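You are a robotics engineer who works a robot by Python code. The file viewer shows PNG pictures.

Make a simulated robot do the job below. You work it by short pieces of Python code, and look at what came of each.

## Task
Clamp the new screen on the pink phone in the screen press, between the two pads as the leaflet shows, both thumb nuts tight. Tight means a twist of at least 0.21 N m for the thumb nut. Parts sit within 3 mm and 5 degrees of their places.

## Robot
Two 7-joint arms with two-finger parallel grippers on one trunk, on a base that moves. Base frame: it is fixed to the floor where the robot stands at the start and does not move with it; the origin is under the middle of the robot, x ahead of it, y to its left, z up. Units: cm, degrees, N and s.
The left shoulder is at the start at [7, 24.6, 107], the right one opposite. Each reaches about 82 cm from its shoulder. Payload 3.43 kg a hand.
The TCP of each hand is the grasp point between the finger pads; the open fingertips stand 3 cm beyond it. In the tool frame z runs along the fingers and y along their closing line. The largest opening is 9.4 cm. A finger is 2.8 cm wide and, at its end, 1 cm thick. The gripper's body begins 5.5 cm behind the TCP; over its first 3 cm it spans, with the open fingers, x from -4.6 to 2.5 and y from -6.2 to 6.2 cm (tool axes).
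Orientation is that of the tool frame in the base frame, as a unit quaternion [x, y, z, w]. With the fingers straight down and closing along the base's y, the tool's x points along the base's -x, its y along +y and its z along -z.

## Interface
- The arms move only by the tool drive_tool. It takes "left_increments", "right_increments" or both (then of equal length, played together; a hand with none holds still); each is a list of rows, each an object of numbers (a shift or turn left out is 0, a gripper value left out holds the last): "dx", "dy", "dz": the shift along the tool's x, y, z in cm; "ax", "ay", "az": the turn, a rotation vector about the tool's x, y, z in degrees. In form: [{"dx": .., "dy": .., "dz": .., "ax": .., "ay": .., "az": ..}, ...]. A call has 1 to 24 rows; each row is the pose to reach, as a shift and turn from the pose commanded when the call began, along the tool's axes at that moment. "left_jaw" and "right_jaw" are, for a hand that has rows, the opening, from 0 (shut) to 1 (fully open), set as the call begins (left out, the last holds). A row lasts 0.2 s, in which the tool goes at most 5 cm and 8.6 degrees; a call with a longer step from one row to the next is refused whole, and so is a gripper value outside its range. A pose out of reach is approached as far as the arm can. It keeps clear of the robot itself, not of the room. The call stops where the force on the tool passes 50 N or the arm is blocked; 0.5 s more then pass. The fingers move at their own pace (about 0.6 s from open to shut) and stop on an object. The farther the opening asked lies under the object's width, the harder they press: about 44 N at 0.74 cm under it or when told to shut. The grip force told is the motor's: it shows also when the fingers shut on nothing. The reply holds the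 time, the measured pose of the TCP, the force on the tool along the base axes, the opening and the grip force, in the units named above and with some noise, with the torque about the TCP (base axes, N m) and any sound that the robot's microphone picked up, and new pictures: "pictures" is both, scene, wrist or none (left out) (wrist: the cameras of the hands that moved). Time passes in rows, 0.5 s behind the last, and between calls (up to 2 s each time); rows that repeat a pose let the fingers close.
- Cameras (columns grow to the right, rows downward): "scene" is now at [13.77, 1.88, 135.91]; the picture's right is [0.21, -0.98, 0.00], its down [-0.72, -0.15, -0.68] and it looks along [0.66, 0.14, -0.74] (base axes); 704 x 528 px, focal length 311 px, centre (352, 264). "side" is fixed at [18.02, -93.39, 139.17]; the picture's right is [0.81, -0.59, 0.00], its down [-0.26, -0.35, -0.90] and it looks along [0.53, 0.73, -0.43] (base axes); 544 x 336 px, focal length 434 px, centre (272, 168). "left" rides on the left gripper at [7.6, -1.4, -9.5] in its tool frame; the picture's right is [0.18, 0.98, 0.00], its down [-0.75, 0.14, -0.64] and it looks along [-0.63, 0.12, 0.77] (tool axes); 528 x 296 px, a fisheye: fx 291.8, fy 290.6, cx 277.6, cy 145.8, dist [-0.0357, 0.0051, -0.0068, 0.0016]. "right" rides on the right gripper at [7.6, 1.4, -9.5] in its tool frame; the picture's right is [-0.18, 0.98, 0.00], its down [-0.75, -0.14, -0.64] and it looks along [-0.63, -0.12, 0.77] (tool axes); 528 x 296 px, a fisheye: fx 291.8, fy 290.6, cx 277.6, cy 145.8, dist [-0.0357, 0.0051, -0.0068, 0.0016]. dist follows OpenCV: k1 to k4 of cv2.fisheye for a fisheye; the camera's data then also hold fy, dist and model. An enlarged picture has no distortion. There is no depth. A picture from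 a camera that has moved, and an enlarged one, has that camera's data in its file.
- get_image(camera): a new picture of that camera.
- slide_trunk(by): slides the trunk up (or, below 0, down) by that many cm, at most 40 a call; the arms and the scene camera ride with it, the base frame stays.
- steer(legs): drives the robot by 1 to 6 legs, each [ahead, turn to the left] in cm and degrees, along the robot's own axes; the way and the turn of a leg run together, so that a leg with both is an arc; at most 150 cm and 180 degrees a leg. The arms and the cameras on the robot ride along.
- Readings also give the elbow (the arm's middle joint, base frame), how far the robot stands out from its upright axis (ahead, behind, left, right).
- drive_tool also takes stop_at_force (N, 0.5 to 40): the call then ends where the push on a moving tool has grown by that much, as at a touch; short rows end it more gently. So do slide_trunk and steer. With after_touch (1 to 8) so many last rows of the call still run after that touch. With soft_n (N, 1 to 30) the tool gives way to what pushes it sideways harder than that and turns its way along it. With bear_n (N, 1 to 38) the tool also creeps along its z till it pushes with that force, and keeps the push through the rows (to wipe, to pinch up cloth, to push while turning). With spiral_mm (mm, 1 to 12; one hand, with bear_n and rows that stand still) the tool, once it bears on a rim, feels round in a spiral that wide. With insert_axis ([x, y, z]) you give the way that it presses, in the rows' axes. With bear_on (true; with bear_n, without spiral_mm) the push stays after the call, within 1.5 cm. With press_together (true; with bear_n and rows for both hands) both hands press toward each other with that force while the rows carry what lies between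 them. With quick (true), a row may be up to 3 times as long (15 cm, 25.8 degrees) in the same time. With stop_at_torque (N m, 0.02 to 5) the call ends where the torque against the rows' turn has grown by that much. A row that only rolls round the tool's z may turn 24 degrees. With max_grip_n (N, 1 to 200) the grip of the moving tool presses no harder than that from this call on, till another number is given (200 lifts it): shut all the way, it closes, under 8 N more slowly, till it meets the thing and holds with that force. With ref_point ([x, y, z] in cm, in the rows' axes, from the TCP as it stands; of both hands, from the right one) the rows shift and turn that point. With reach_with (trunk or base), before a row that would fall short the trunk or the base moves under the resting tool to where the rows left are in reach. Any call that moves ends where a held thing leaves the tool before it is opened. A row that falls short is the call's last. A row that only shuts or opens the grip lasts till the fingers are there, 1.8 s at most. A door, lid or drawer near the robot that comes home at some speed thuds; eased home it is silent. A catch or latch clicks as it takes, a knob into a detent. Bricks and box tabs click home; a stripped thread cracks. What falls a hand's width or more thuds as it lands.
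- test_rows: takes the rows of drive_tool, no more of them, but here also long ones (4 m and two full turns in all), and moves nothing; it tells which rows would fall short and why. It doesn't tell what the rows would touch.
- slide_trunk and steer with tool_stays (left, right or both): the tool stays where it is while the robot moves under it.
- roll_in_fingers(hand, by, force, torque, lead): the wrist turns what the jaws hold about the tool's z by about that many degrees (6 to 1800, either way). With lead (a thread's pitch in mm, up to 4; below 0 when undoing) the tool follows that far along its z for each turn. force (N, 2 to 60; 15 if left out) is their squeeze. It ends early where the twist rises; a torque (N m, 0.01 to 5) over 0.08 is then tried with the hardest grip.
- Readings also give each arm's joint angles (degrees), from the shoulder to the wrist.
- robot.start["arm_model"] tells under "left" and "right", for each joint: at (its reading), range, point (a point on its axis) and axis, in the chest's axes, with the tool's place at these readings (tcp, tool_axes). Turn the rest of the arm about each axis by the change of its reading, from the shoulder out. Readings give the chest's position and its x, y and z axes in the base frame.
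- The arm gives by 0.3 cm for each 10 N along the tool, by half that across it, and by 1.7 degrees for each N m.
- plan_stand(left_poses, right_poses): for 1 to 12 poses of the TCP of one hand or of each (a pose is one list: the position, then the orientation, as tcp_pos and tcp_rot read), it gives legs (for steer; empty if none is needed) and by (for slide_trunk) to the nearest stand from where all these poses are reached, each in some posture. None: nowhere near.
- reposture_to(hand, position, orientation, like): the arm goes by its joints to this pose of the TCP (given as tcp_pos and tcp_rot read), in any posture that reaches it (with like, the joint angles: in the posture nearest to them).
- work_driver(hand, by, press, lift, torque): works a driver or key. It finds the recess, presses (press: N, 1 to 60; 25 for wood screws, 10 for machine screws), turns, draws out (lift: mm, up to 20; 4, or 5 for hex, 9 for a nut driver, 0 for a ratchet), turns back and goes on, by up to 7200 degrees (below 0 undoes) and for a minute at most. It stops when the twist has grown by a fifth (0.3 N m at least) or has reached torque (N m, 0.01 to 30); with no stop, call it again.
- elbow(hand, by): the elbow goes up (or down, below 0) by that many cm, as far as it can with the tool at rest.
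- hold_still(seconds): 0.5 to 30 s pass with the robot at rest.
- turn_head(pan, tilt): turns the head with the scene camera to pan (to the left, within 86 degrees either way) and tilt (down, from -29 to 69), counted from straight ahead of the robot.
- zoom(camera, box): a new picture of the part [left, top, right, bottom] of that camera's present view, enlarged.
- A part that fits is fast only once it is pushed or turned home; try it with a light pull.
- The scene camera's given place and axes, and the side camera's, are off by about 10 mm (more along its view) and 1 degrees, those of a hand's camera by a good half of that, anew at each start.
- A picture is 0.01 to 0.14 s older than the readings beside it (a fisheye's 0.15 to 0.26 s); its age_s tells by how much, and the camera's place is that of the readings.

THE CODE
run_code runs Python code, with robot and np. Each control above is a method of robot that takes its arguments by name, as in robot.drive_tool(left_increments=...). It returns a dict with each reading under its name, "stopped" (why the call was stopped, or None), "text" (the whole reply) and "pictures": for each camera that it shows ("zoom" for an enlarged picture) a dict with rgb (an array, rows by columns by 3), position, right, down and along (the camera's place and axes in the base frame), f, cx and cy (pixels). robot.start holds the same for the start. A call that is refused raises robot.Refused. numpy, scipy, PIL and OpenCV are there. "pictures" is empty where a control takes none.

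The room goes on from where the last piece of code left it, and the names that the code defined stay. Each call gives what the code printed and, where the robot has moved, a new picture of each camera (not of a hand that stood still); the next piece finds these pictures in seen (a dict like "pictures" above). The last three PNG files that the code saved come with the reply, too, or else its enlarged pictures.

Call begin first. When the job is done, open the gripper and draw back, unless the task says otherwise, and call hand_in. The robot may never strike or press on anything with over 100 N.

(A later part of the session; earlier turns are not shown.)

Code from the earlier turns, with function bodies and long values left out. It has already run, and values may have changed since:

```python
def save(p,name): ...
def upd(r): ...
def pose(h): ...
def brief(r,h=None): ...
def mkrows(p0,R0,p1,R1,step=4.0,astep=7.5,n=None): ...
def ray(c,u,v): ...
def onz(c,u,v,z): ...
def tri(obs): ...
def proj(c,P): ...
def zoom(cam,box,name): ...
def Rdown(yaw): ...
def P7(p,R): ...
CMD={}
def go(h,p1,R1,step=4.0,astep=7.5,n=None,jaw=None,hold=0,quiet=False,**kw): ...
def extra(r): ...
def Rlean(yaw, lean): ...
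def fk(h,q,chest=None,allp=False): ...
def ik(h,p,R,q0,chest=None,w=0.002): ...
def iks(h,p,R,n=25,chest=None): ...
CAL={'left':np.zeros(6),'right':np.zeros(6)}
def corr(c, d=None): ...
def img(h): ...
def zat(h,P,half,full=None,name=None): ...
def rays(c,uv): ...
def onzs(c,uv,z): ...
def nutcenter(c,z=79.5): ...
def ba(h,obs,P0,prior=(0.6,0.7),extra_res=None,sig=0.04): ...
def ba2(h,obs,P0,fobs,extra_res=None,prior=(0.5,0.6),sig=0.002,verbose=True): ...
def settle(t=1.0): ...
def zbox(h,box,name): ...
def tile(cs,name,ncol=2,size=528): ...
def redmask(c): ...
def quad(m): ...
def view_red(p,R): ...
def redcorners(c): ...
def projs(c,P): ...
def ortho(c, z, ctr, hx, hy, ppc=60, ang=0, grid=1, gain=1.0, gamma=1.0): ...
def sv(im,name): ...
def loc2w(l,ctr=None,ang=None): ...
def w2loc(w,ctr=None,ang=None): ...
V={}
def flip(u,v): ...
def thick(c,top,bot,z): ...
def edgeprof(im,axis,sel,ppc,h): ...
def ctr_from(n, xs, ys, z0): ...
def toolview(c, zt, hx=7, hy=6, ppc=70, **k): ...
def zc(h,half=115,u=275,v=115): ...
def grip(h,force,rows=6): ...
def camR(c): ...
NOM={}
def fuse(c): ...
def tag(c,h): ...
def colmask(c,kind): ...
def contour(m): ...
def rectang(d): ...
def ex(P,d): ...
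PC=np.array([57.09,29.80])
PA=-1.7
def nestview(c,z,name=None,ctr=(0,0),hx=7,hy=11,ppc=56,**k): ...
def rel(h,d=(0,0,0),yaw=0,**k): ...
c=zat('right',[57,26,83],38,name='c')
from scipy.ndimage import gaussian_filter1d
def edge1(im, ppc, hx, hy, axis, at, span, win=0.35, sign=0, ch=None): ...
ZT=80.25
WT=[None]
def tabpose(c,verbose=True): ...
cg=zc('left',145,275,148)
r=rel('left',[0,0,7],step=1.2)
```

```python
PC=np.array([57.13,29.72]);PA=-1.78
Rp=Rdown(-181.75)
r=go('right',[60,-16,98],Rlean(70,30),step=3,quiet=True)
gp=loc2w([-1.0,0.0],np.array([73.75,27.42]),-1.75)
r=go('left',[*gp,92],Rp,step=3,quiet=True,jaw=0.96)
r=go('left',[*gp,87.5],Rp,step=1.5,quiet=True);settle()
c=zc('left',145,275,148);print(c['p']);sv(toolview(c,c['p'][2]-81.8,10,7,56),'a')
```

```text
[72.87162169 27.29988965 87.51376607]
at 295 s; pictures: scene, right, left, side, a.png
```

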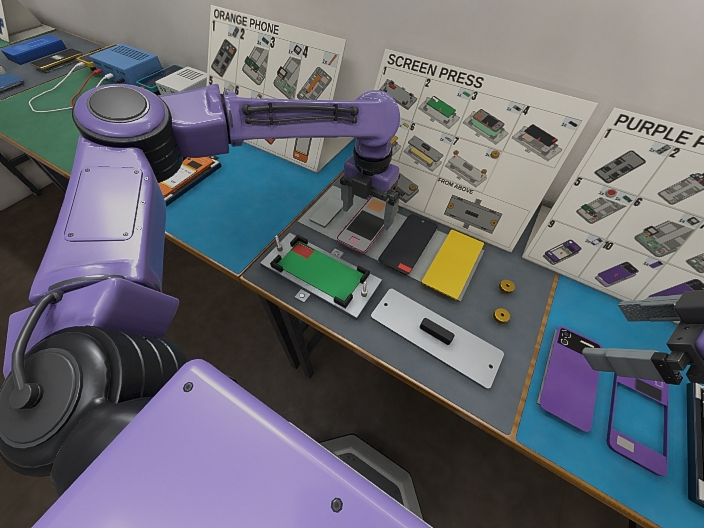

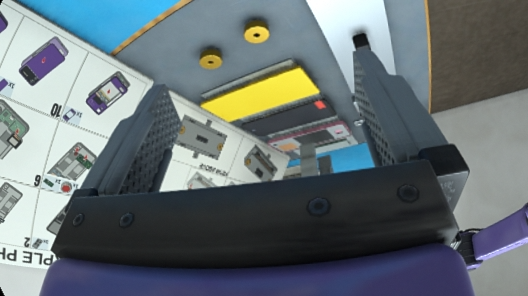

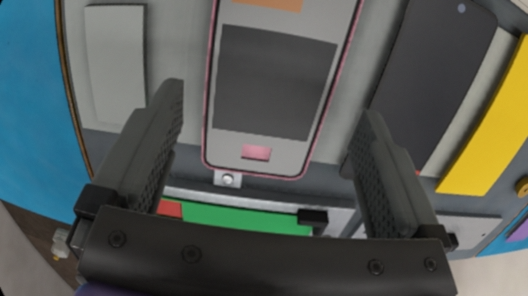

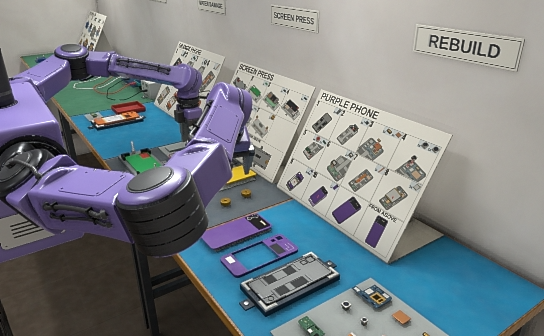

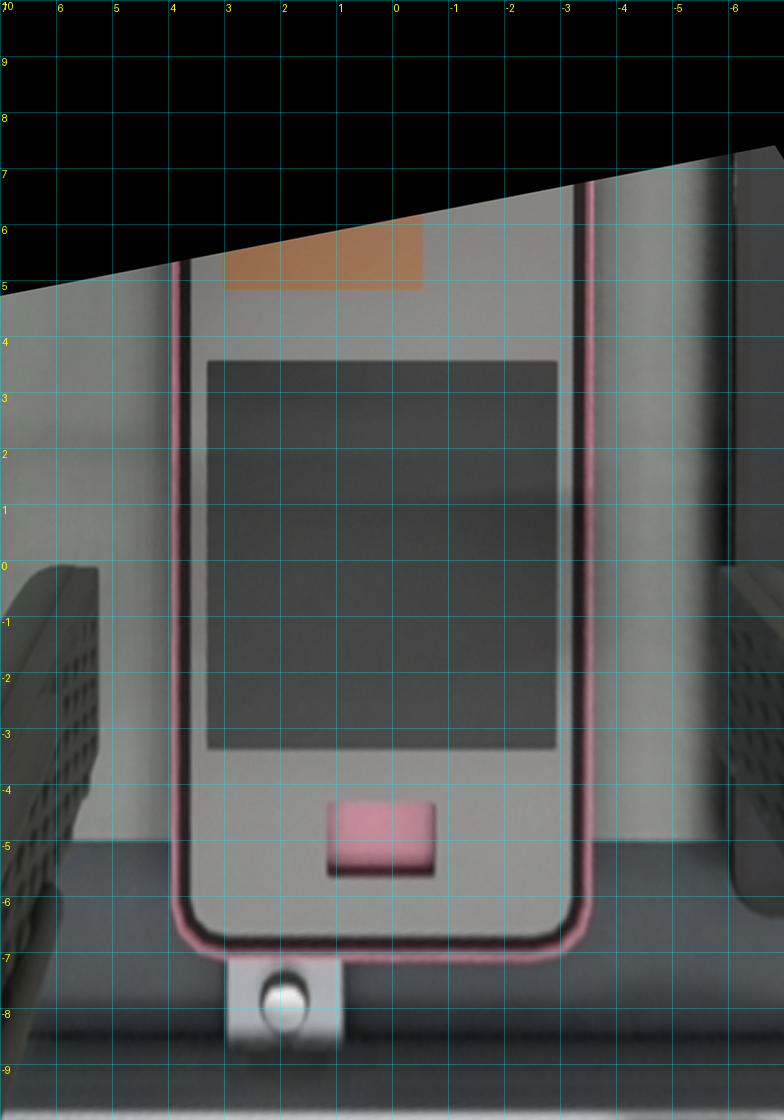

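```python
r=rel('left',[0.0,0.17,-2.0],step=1,quiet=True)
p,R=CMD['left']
r=go('left',[p[0],p[1],84.12],R,step=0.3,stop_at_force=4)
r=grip('left',25)
r=rel('left',[0,0,2],step=0.5);r=settle();brief(r,'left');print(r['left_mean force'])
c=zc('left',145,275,148);sv(toolview(c,2.3,10,6,60),'a');zoom('scene',[320,170,420,270],'b')
```

```text
left pos [72.69, 27.55, 84.04] rot [1.0, -0.015, -0.003, 0.001] F [0.2, 0.3, 0.2] T [0.03, 0.0, -0.01] w 9.03 g 0.0
stopped: None clock 297.9
left pos [72.82, 27.45, 84.15] rot [1.0, -0.015, 0.0, -0.001] F [-0.3, 0.6, 1.1] T [0.0, -0.04, -0.01] w 7.56 g 22.0
stopped: None clock 300.1
left pos [72.9, 27.49, 86.01] rot [1.0, -0.015, -0.001, -0.001] F [-0.3, 0.3, -1.8] T [0.03, 0.04, 0.03] w 7.56 g 22.2
stopped: None clock 301.4
left pos [72.91, 27.47, 86.0] rot [1.0, -0.015, -0.003, -0.001] F [0.6, -0.4, -0.7] T [-0.01, 0.01, -0.03] w 7.56 g 21.4
stopped: None clock 302.4
[-0.02, -0.07, -1.53]
at 302 s; pictures: scene, left, side, a.png, b.png
```

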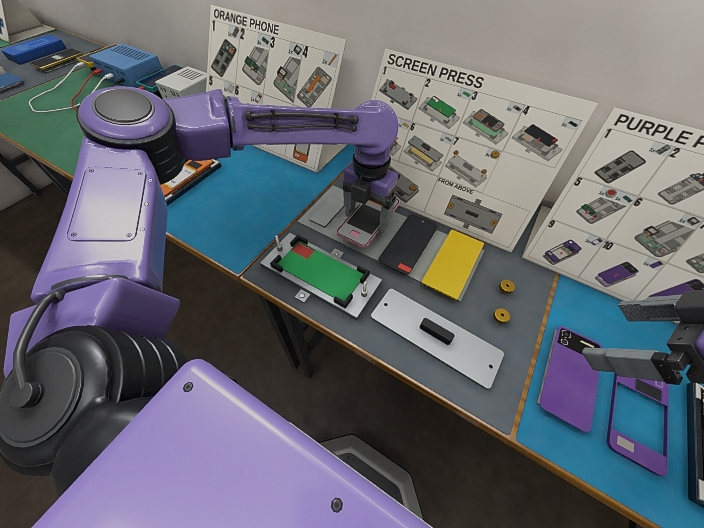

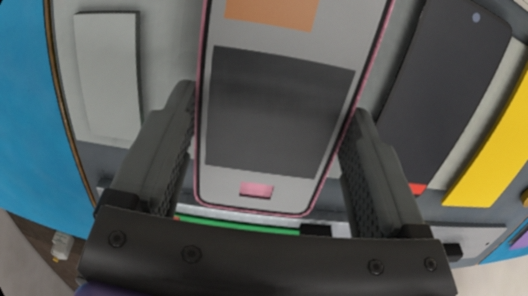

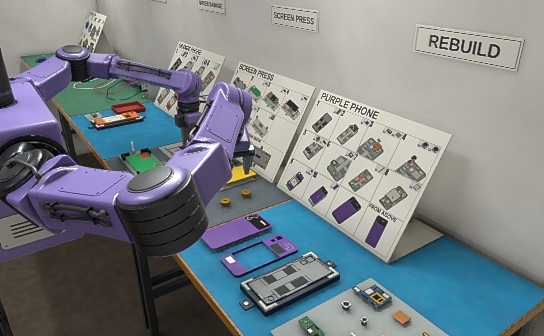

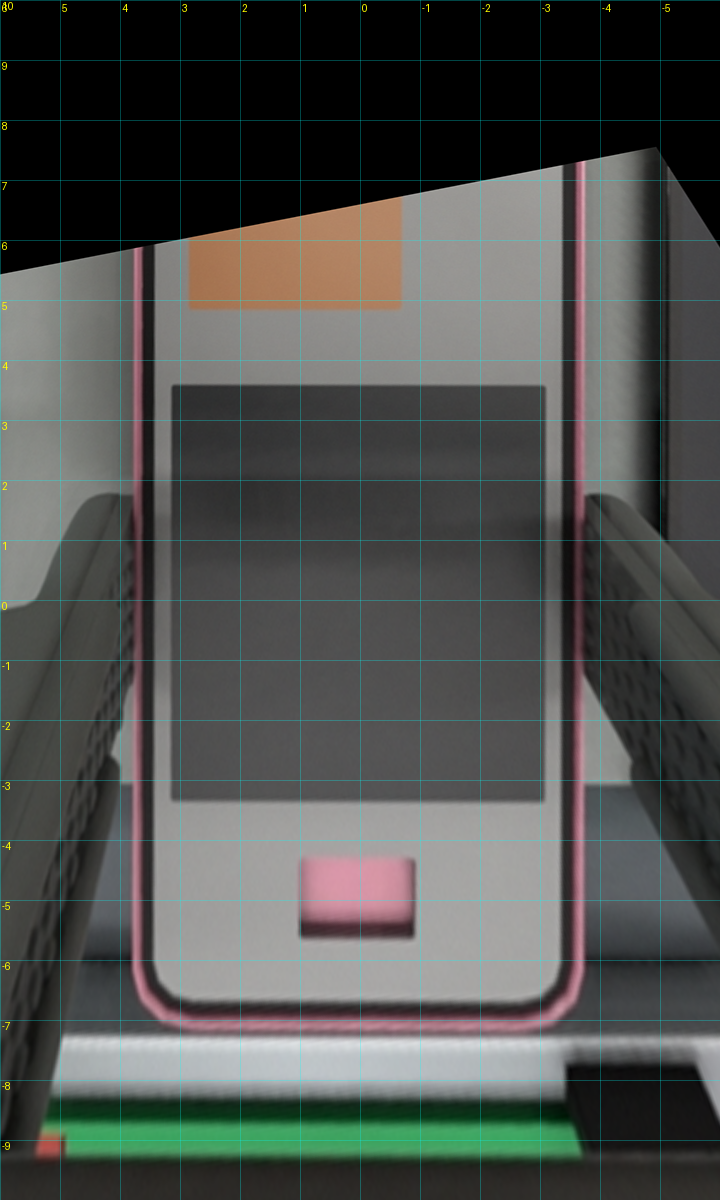

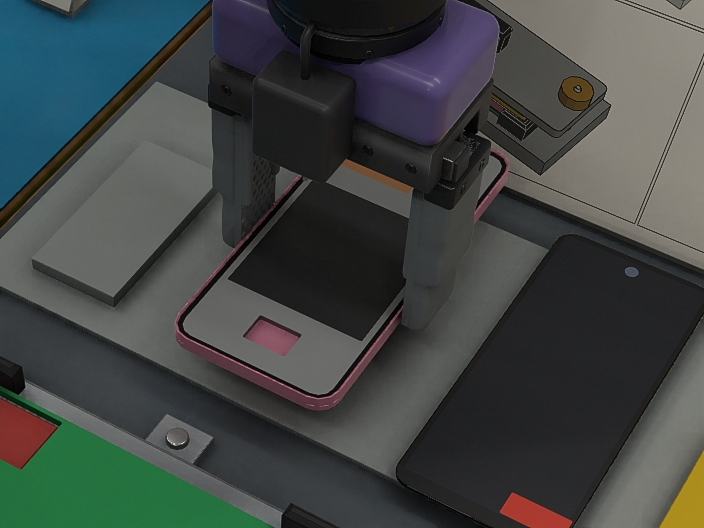

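```python
def align(tx,ty,tyaw,z=None,iters=4,tol=0.025):
    for i in range(iters):
        settle(0.8);c=zc('left',145,275,148);T=tabpose(c)
        e=np.array([tx,ty])-T['tcp'];ey=tyaw-T['yaw']
        if (np.abs(e).max()<tol and abs(ey)<0.1) or i==iters-1: break
        d=loc2w(e,np.zeros(2))
        rel('left',[d[0],d[1],0 if z is None or i>0 else z-T['z']],yaw=ey,hold=1,quiet=True)
    return c,T
Rn=Rdown(-90+PA)
r=rel('left',[0,0,6],step=2,quiet=True)
tgt=loc2w([0,-1.05])
r=go('left',[*tgt,92],Rn,step=3,astep=6,quiet=True)
r=go('left',[*tgt,86.3],Rn,step=0.7,stop_at_force=3)
c,T=align(0.02,-1.05,0.0)
sv(toolview(c,2.3,10,8,50),'a');zoom('scene',[255,215,385,325],'b')
```

```text
left pos [57.15, 28.53, 86.43] rot [0.718, 0.696, -0.001, 0.003] F [0.2, 0.1, -1.8] T [-0.01, 0.01, -0.02] w 7.56 g 21.8
stopped: None clock 310.0
tabs [ 7.14  -7.035  1.154  1.15  -1.167 -1.147] | tcp in press [ 0.043 -1.155] z 86.31 yaw 0.08 (press off [ 0.05 -0.  ] -0.04 )
tabs [ 7.065 -7.109  1.215  1.207 -1.107 -1.089] | tcp in press [ 0.025 -1.059] z 86.3 yaw 0.07 (press off [-0.02  0.06] -0.02 )
at 312 s; pictures: scene, left, side, a.png, b.png
```

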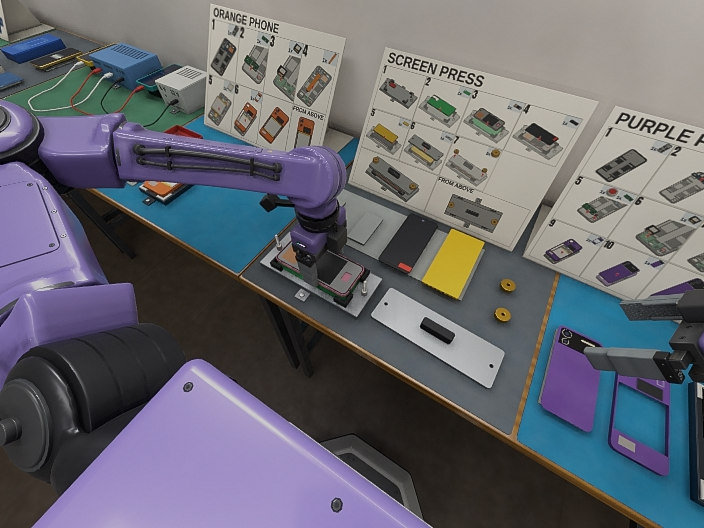

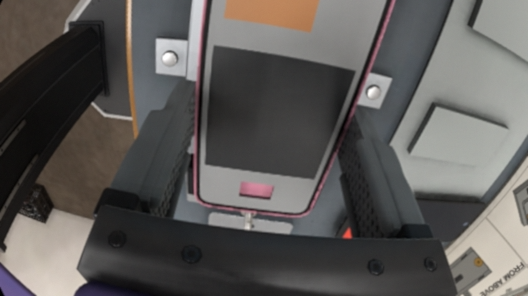

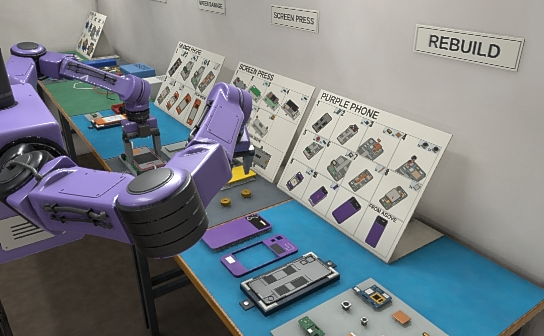

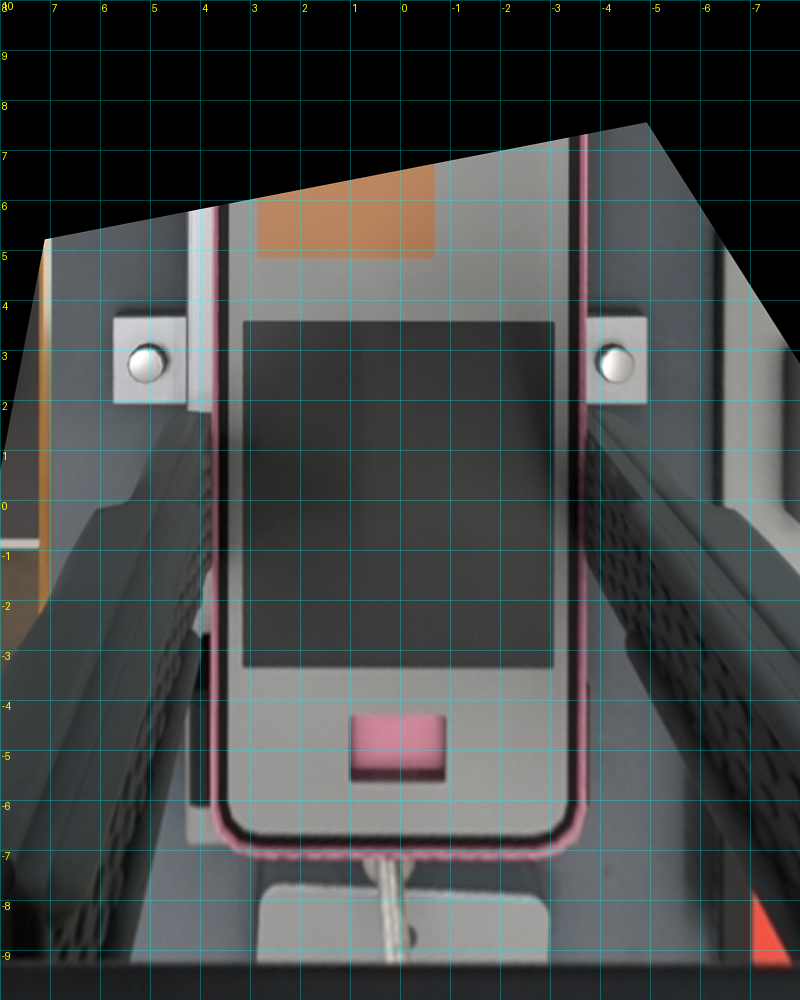

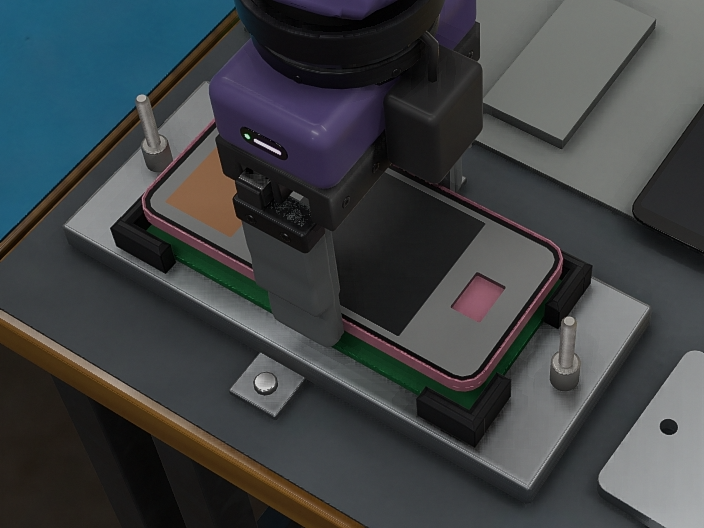

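```python
r=rel('left',[0,0,-1.75],step=0.08,stop_at_force=5);r=settle();brief(r,'left');print(r['left_mean force'])
c=zc('left',145,275,148);T=tabpose(c)
sv(toolview(c,2.3,10,8,50),'a');zoom('scene',[255,215,385,325],'b')
```

```text
left pos [57.13, 28.67, 84.89] rot [0.718, 0.696, 0.0, 0.002] F [-0.2, 0.0, -0.4] T [-0.03, 0.02, 0.02] w 7.56 g 21.5
stopped: stopped in row 22 (left hand): the force on the tool changed by as much as was asked; the commanded pose now lies on the row's line, as far along as the tool got clock 317.3
  >> stopped in row 22 (left hand): the force on the tool changed by as much as was asked; the commanded pose now lies on the row's line, as far along as the tool got
left pos [57.09, 28.65, 84.88] rot [0.718, 0.696, 0.0, 0.002] F [1.5, 1.9, 0.1] T [0.07, -0.01, 0.0] w 7.56 g 21.8
stopped: None clock 318.3
[0.7, 1.17, -0.55]
tabs [ 7.152 -7.023  1.161  1.161 -1.165 -1.137] | tcp in press [-0.015 -1.005] z 84.8 yaw 0.06 (press off [0.06 0.  ] -0.06 )
at 318 s; pictures: scene, left, side, a.png, b.png
```

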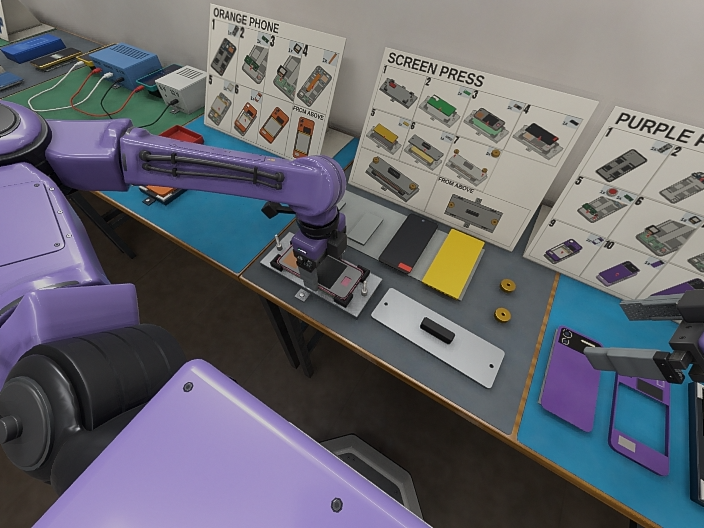

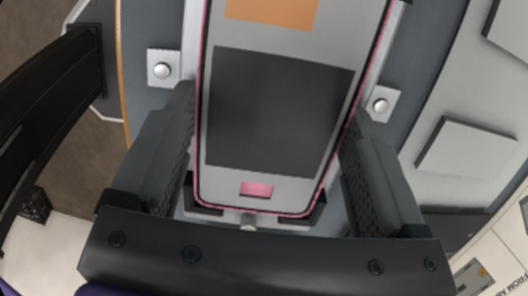

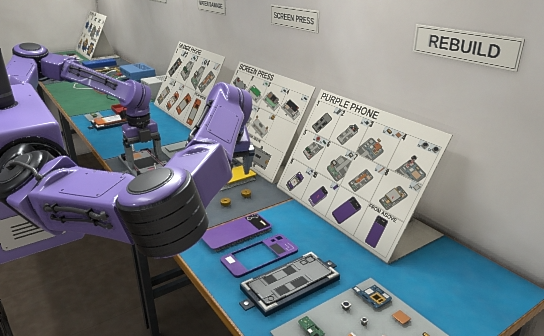

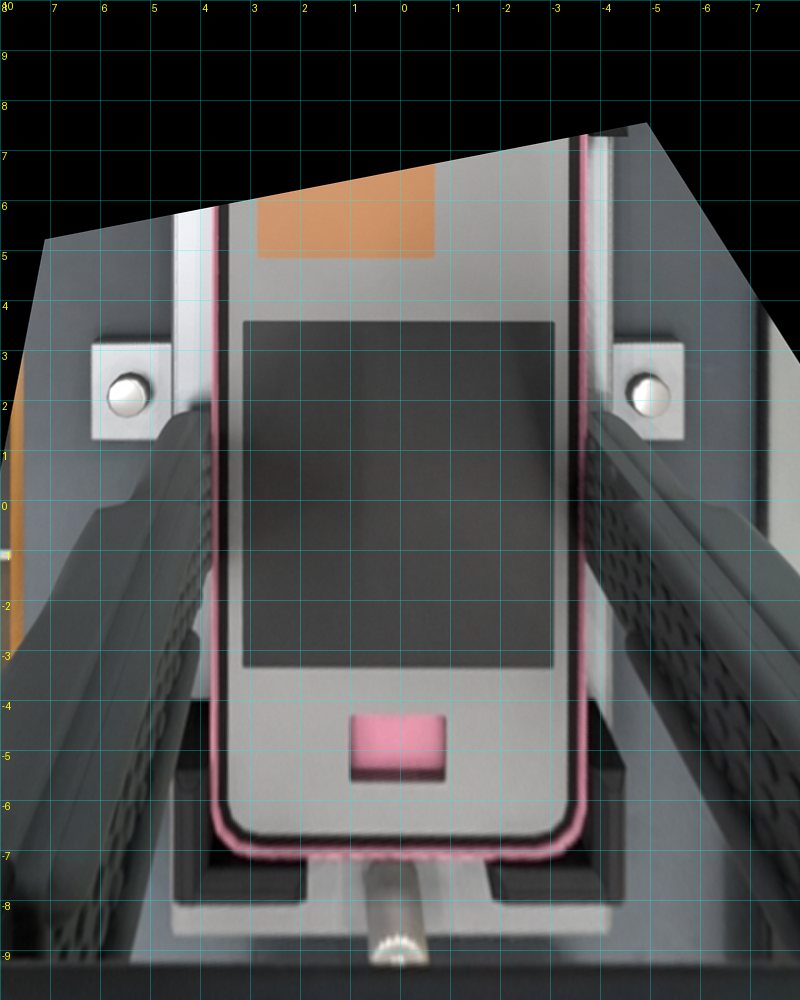

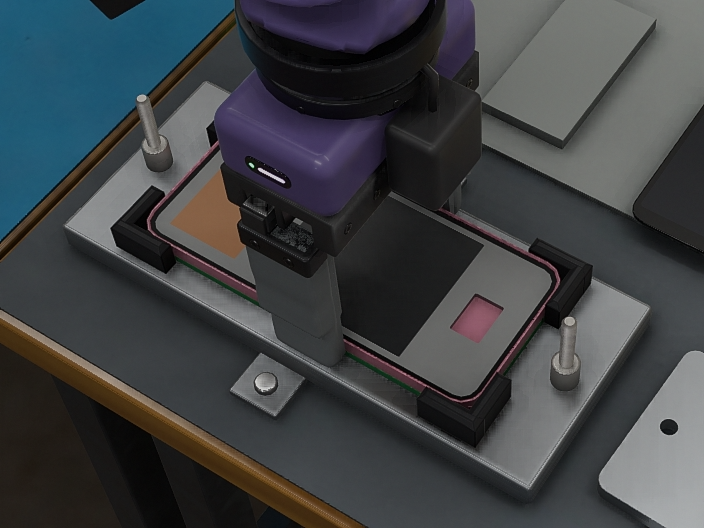

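```python
r=rel('left',jaw=0.93,hold=3,quiet=True)
r=rel('left',[0,0,3],step=1.0,quiet=True);settle()
cph=zc('left',145,275,148);Tph=tabpose(cph)
f=img('left');zat('left',[*loc2w([3.3,-7.8]),82.5],24,f,'b');zat('left',[*loc2w([3.6,4]),82.5],24,f,'c')
sv(ortho(cph,82.5,loc2w(Tph['ctr']),5,10,64,PA),'a')
```

```text
tabs [ 7.096 -7.078  1.135  1.143 -1.18  -1.16 ] | tcp in press [ 0.034 -0.881] z 87.87 yaw 0.03 (press off [ 0.01 -0.02] -0.06 )
at 322 s; pictures: scene, left, side, b.png, c.png, a.png
```

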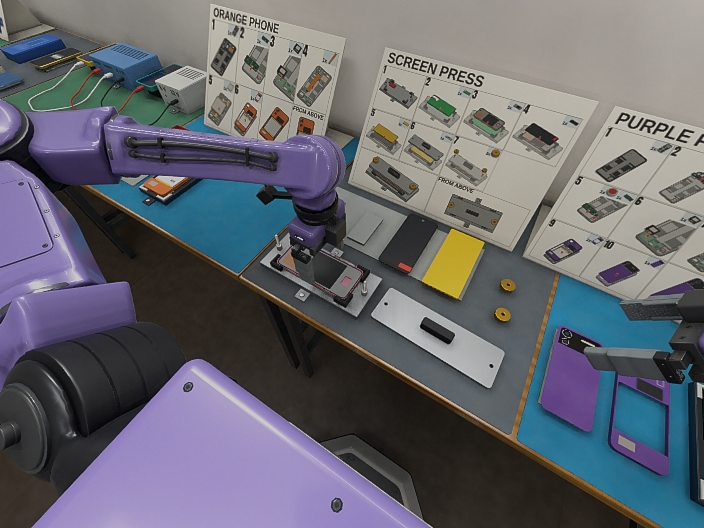

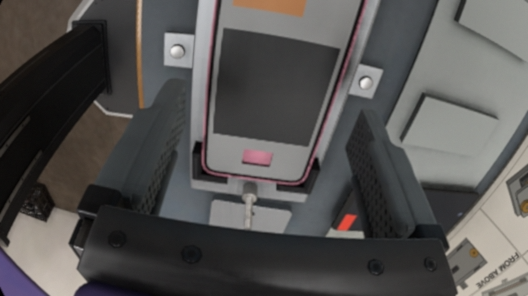

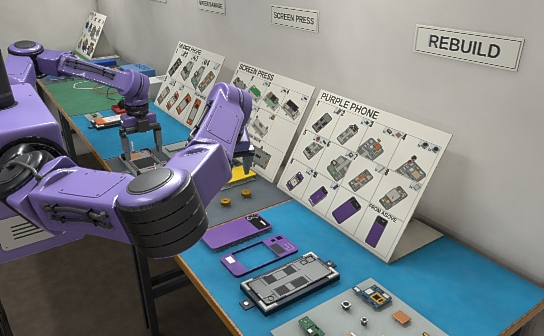

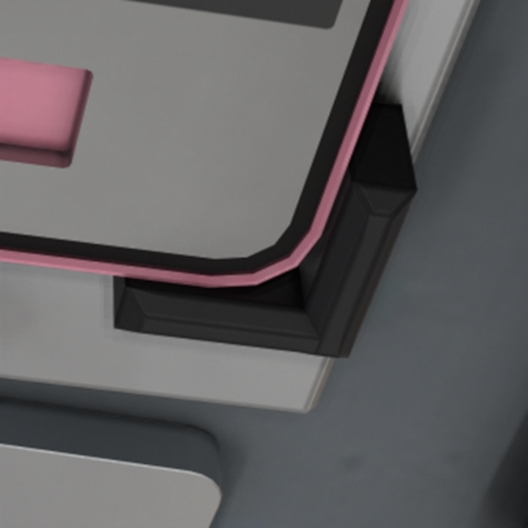

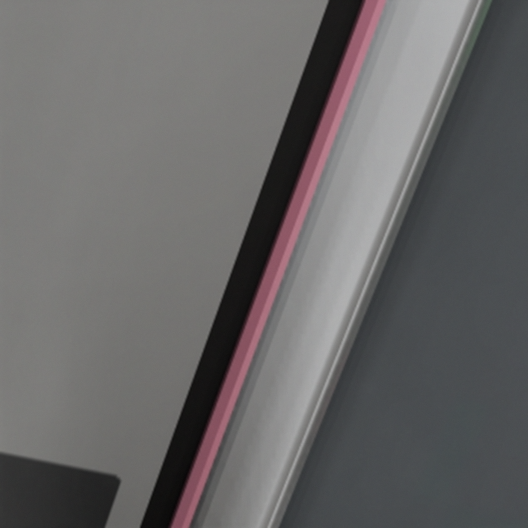

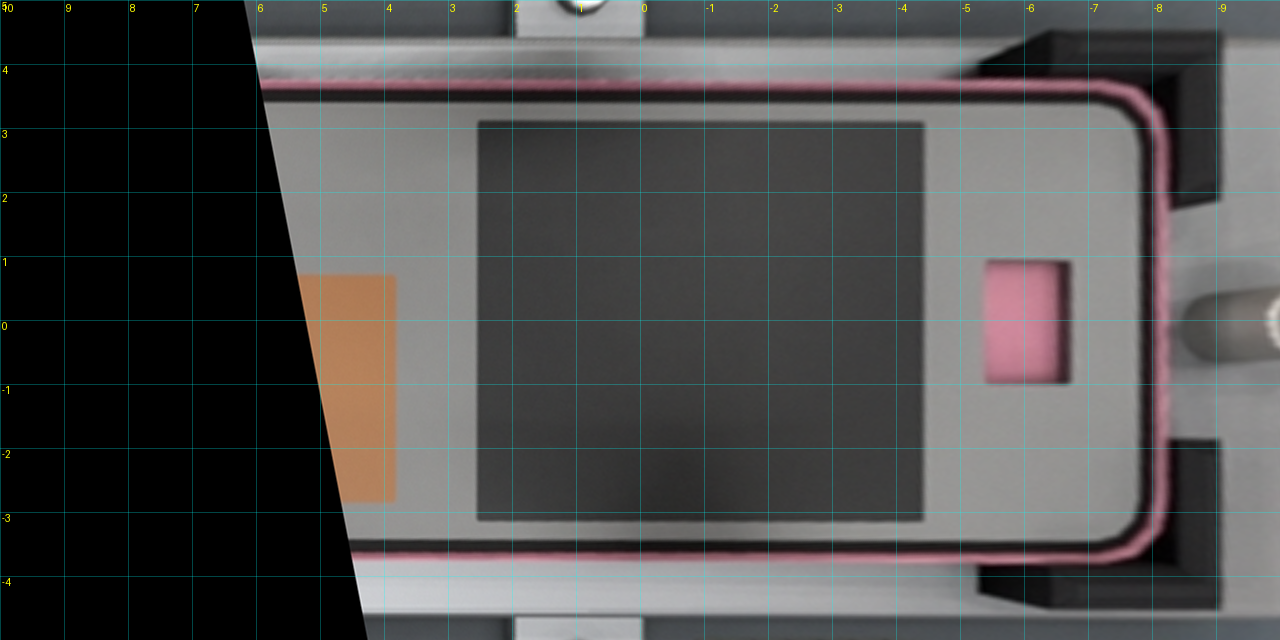

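```python
r=rel('left',[0,0,4],step=2,quiet=True)
gs=loc2w([-1.0,0.0],np.array([73.6,17.25]),-1.75)
r=go('left',[*gs,92],Rp,step=3,quiet=True,jaw=0.92)
def screenmeas(c,zt):
    im=toolview(c,zt,10,6,80,grid=0);E=lambda *a,**k:edge1(im,80,10,6,*a,**k)
    red=lambda a:a[...,0]-a[...,1]
    o=dict(l1=E(1,3.6,(2.5,4.5),sign=1),r1=E(1,-3.6,(2.5,4.5),sign=-1),l2=E(1,3.6,(-4.5,-3.2),sign=1),r2=E(1,-3.6,(-4.5,-3.2),sign=-1),
      tabtop=E(0,-5.15,(-3,-1.3),sign=-1,ch=red,win=.5),tabbot=E(0,-6.35,(-3,-1.3),sign=1,ch=red,win=.5),tabin=E(1,-0.88,(-6,-5.5),sign=-1,ch=red),end=E(0,-7,(-2,2),sign=-1,win=.5))
    return {k:round(v,3) for k,v in o.items()}
SV=[]
for z in(92,88,85.2):
    r=go('left',[*gs,z],Rp,step=1.5,quiet=True);settle()
    c=zc('left',145,275,148);SV.append(c);m=screenmeas(c,c['p'][2]-81.25);print(c['p'].round(2),m,round(m['l1']-m['r1'],3))
sv(toolview(c,c['p'][2]-81.25,10,7,56,gamma=.7),'a')
```

```text
[72.51 17.28 91.78] {'l1': np.float64(3.454), 'r1': np.float64(-3.759), 'l2': np.float64(3.459), 'r2': np.float64(-3.754), 'tabtop': np.float64(-5.151), 'tabbot': np.float64(-6.315), 'tabin': np.float64(-1.016), 'end': np.float64(-7.069)} 7.213
[72.73 17.38 87.86] {'l1': np.float64(3.409), 'r1': np.float64(-3.773), 'l2': np.float64(3.414), 'r2': np.float64(-3.765), 'tabtop': np.float64(-5.261), 'tabbot': np.float64(-6.424), 'tabin': np.float64(-1.034), 'end': np.float64(-7.164)} 7.182
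[72.59 17.41 84.99] {'l1': np.float64(3.388), 'r1': np.float64(-3.764), 'l2': np.float64(3.39), 'r2': np.float64(-3.756), 'tabtop': np.float64(-5.142), 'tabbot': np.float64(-6.309), 'tabin': np.float64(-1.039), 'end': np.float64(-7.03)} 7.152
at 331 s; pictures: scene, left, side, a.png
```

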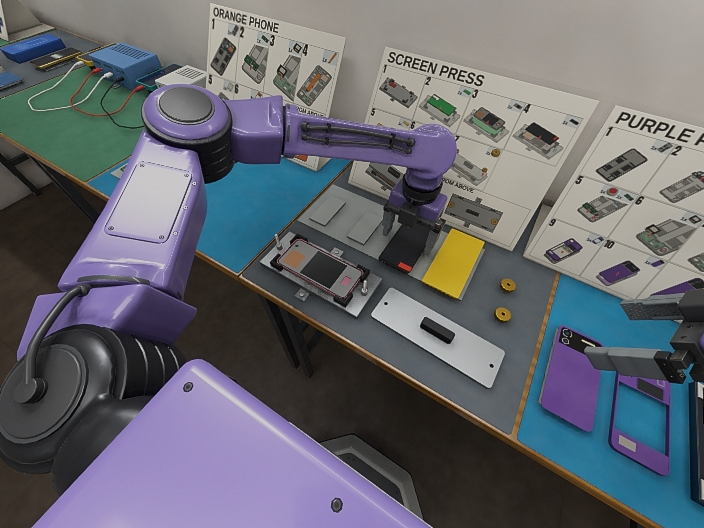

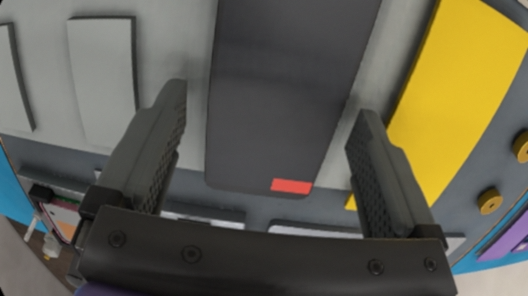

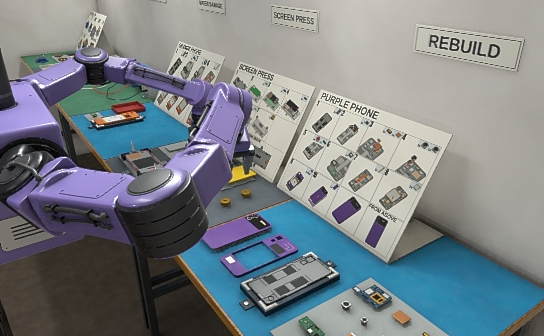

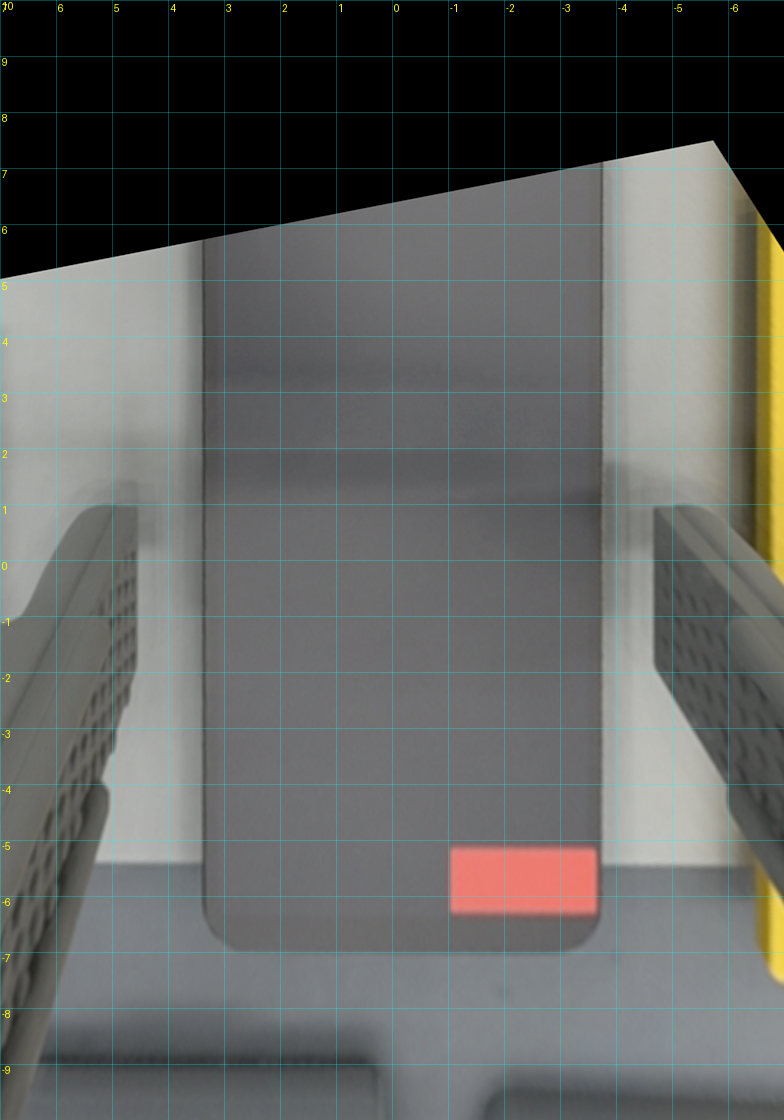

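```python
r=rel('left',[0,-0.17,0.3],jaw=0.0,max_grip_n=200,hold=4,quiet=True)
r=rel('left',[0,0,-0.7],step=0.35,quiet=True)
r=rel('left',[0,0,-0.9],step=0.04,stop_at_force=1.8);r=settle();print(r['left_mean force'])
ct=zc('left',145,275,148);mt=screenmeas(ct,3.0);print(ct['p'].round(2),mt,mt['l1']-mt['r1'],mt['l2']-mt['r2'])
r=rel('left',[0,0,0.6],step=0.3,quiet=True)
r=rel('left',jaw=0.92,hold=4)
```

```text
left pos [72.62, 17.26, 84.18] rot [1.0, -0.016, -0.001, -0.002] F [0.4, 0.1, 1.3] T [0.0, -0.01, -0.01] w 0.0 g 33.9
stopped: stopped in row 14 (left hand): the force on the tool changed by as much as was asked; the commanded pose now lies on the row's line, as far along as the tool got clock 336.4
  >> stopped in row 14 (left hand): the force on the tool changed by as much as was asked; the commanded pose now lies on the row's line, as far along as the tool got
[-0.08, 0.19, 0.45]
[72.67 17.22 84.23] {'l1': np.float64(3.582), 'r1': np.float64(-3.544), 'l2': np.float64(3.578), 'r2': np.float64(-3.542), 'tabtop': np.float64(-5.223), 'tabbot': np.float64(-6.845), 'tabin': np.float64(-0.712), 'end': np.float64(-7.016)} 7.1259999999999994 7.119999999999999
left pos [72.73, 17.07, 84.8] rot [1.0, -0.016, -0.001, -0.002] F [0.1, -0.4, -0.5] T [-0.03, -0.02, -0.01] w 8.7 g 0.0
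stopped: None clock 340.0
at 340 s; pictures: scene, side, 429_zoom.png
```

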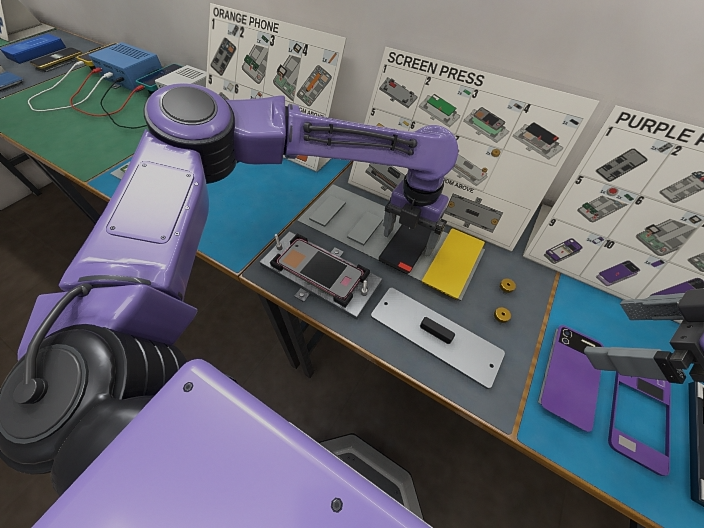

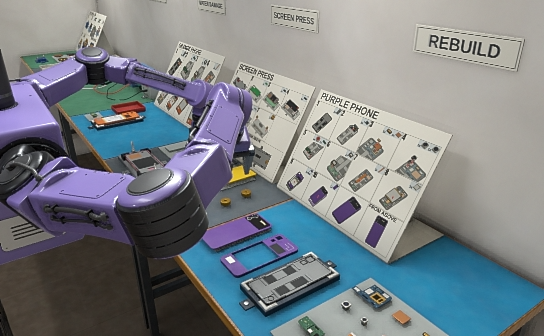

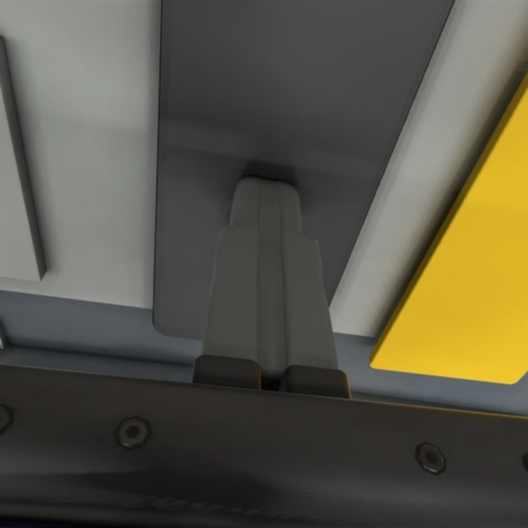

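```python
CZ=-NOM['left'][0][2]-CAL['left'][2]
def szt(c,guess):
    m=screenmeas(c,guess);w=(m['l1']-m['r1']+m['l2']-m['r2'])/2;zt=(CZ+guess)*7.123/w-CZ;return zt,screenmeas(c,zt)
r=rel('left',[0,0.04,-0.85],step=0.2,stop_at_force=3);settle()
c=zc('left',145,275,148);zt,m=szt(c,2.7);print(zt,m)
if abs(zt-2.68)>0.04:
    r=rel('left',[0,0,2.68-zt],hold=1,quiet=True);settle();c=zc('left',145,275,148);zt,m=szt(c,2.7);print(zt,m)
```

```text
left pos [72.66, 17.1, 84.09] rot [1.0, -0.016, -0.001, -0.002] F [0.0, 0.0, -0.1] T [-0.02, 0.01, -0.02] w 8.7 g 0.0
stopped: None clock 341.4
2.742572041582184 {'l1': np.float64(3.648), 'r1': np.float64(-3.481), 'l2': np.float64(3.644), 'r2': np.float64(-3.473), 'tabtop': np.float64(-5.162), 'tabbot': np.float64(-6.318), 'tabin': np.float64(-0.769), 'end': np.float64(-7.04)}
2.632186216100596 {'l1': np.float64(3.65), 'r1': np.float64(-3.476), 'l2': np.float64(3.648), 'r2': np.float64(-3.471), 'tabtop': np.float64(-5.172), 'tabbot': np.float64(-6.327), 'tabin': np.float64(-0.764), 'end': np.float64(-7.051)}
at 344 s; pictures: scene, left, side, 435_zoom.png, 438_zoom.png
```

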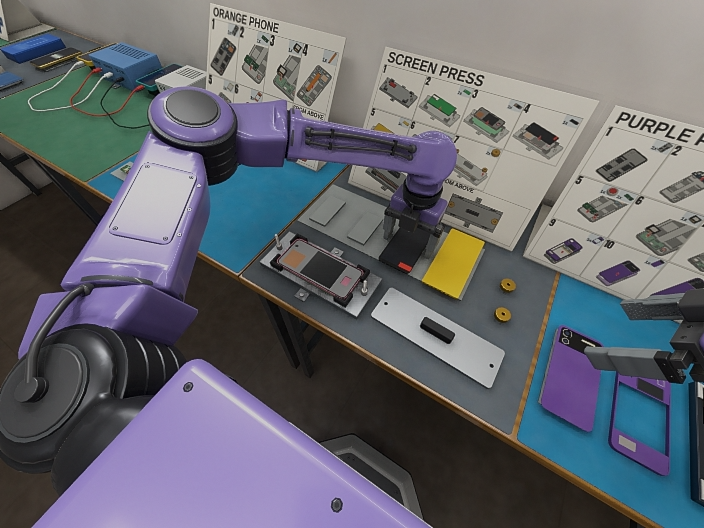

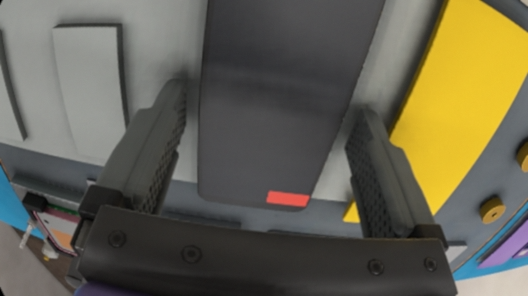

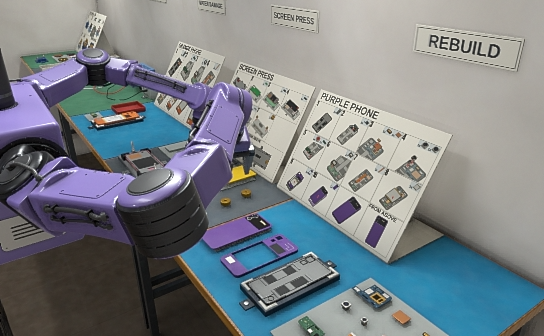

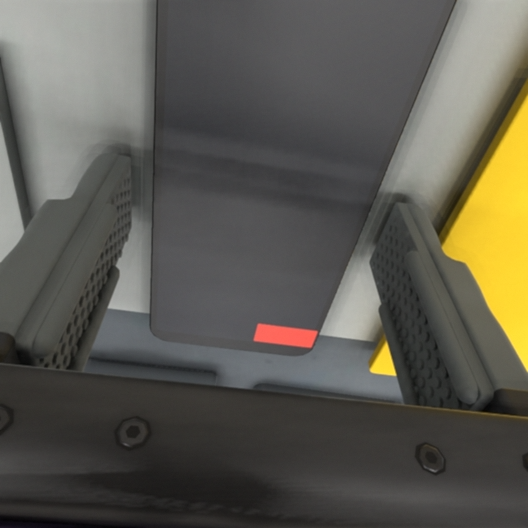

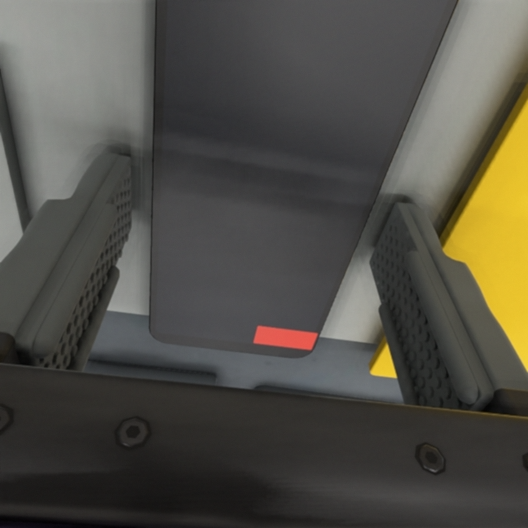

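```python
r=rel('left',[0,0.04,0.03],hold=1,quiet=True)
r=grip('left',12)
r=rel('left',[0,0,1.5],step=0.4);r=settle();brief(r,'left')
c=zc('left',145,275,148);zt,m=szt(c,2.7);print(zt,m);cs0=c
sv(toolview(c,zt,10,6,60,gamma=.7),'a');zoom('scene',[365,200,455,290],'b')
print(screenmeas(V['screen'],V['screen']['p'][2]-81.22) if 0 else '')
```

```text
left pos [72.71, 17.13, 84.01] rot [1.0, -0.016, -0.002, -0.002] F [0.6, 0.1, 1.4] T [-0.03, -0.01, 0.02] w 7.23 g 12.0
stopped: None clock 347.4
left pos [72.69, 17.27, 85.44] rot [1.0, -0.016, -0.002, -0.002] F [0.0, -0.4, -0.9] T [0.01, 0.01, -0.02] w 7.23 g 11.8
stopped: None clock 348.7
left pos [72.69, 17.26, 85.45] rot [1.0, -0.016, -0.002, -0.002] F [0.3, -0.6, 0.0] T [0.0, 0.01, -0.02] w 7.23 g 11.2
stopped: None clock 349.7
2.6593835821071465 {'l1': np.float64(3.597), 'r1': np.float64(-3.531), 'l2': np.float64(3.598), 'r2': np.float64(-3.52), 'tabtop': np.float64(-5.187), 'tabbot': np.float64(-6.34), 'tabin': np.float64(-0.818), 'end': np.float64(-7.17)}
at 350 s; pictures: scene, left, side, a.png, b.png
```

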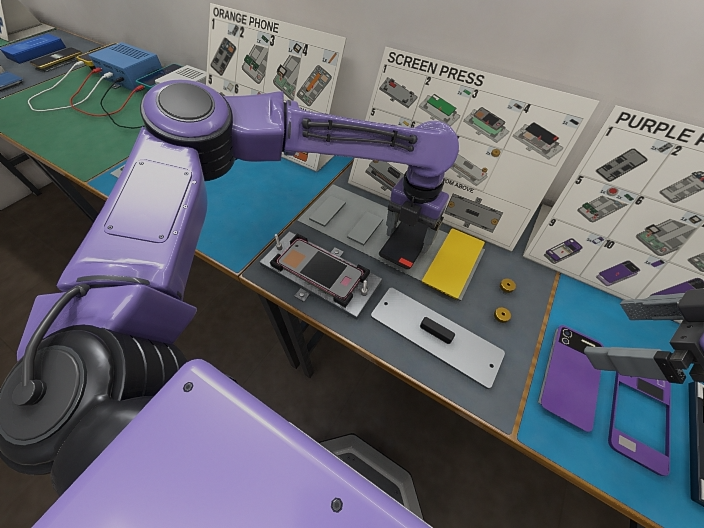

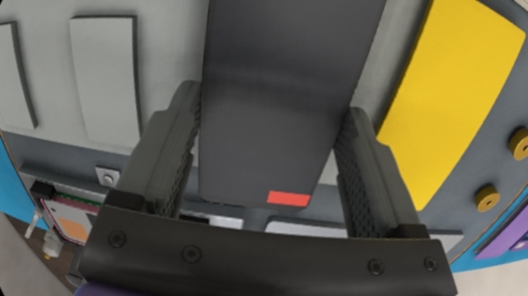

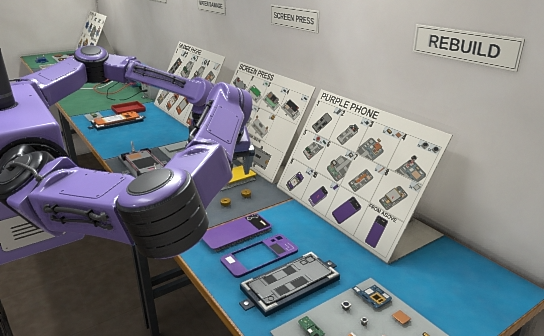

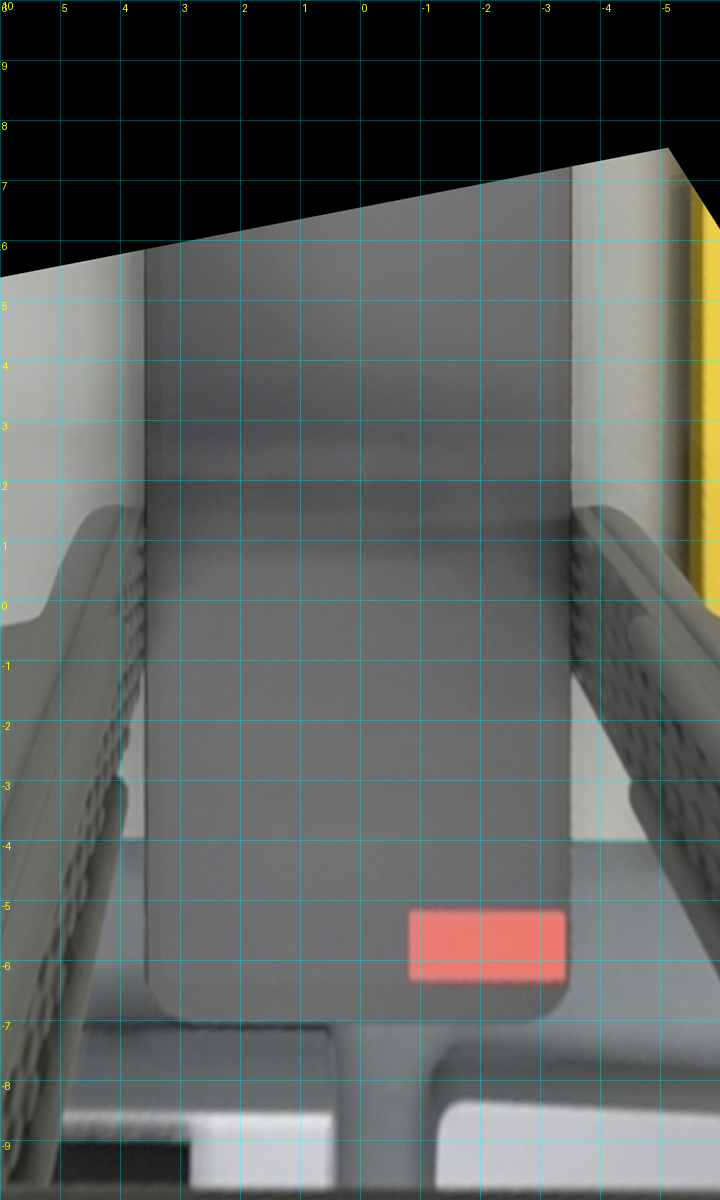

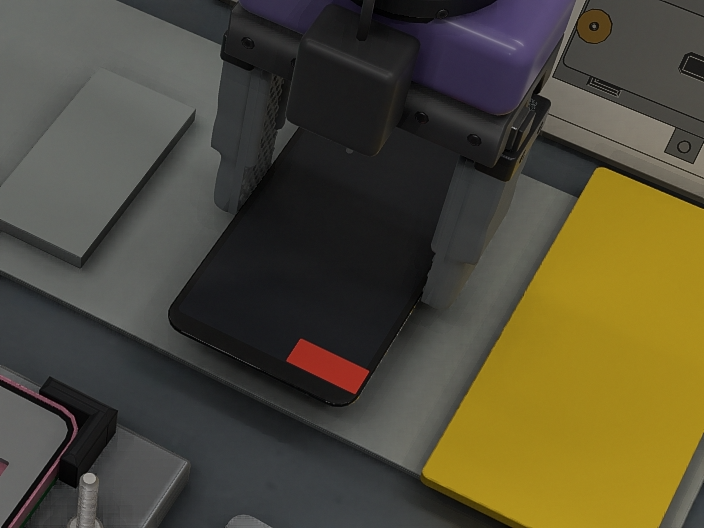

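```python
r=rel('left',[0,0,6.5],step=2,quiet=True)
tgt=loc2w([0,-0.81])
r=go('left',[*tgt,92],Rn,step=3,astep=6,quiet=True)
r=go('left',[*tgt,86.2],Rn,step=0.7,stop_at_force=3)
r=go('right',[58,6,95],Rlean(85,22),step=3,quiet=True)
c,T=align(0.02,-0.81,0.03,z=85.95)
print(szt(c,2.66))
sv(toolview(c,2.66,10,8,50,gamma=.7),'a');zoom('scene',[255,215,385,325],'b');zat('right',[57,24,82.7],36,name='c')
```

```text
left pos [57.11, 28.87, 86.32] rot [0.717, 0.697, -0.003, 0.001] F [0.0, 1.2, 0.0] T [-0.01, 0.0, -0.02] w 7.23 g 11.6
stopped: None clock 357.6
tabs [ 7.037 -7.138  1.152  1.116 -1.168 -1.191] | tcp in press [ 0.034 -0.824] z 86.3 yaw 0.02 (press off [-0.05 -0.02] 0.13 )
(np.float64(2.359478096496151), {'l1': np.float64(3.54), 'r1': np.float64(-3.404), 'l2': np.float64(3.85), 'r2': np.float64(-3.815), 'tabtop': np.float64(-4.846), 'tabbot': np.float64(-5.98), 'tabin': np.float64(-0.759), 'end': np.float64(-6.662)})
at 361 s; pictures: scene, right, left, side, a.png, b.png, c.png
```

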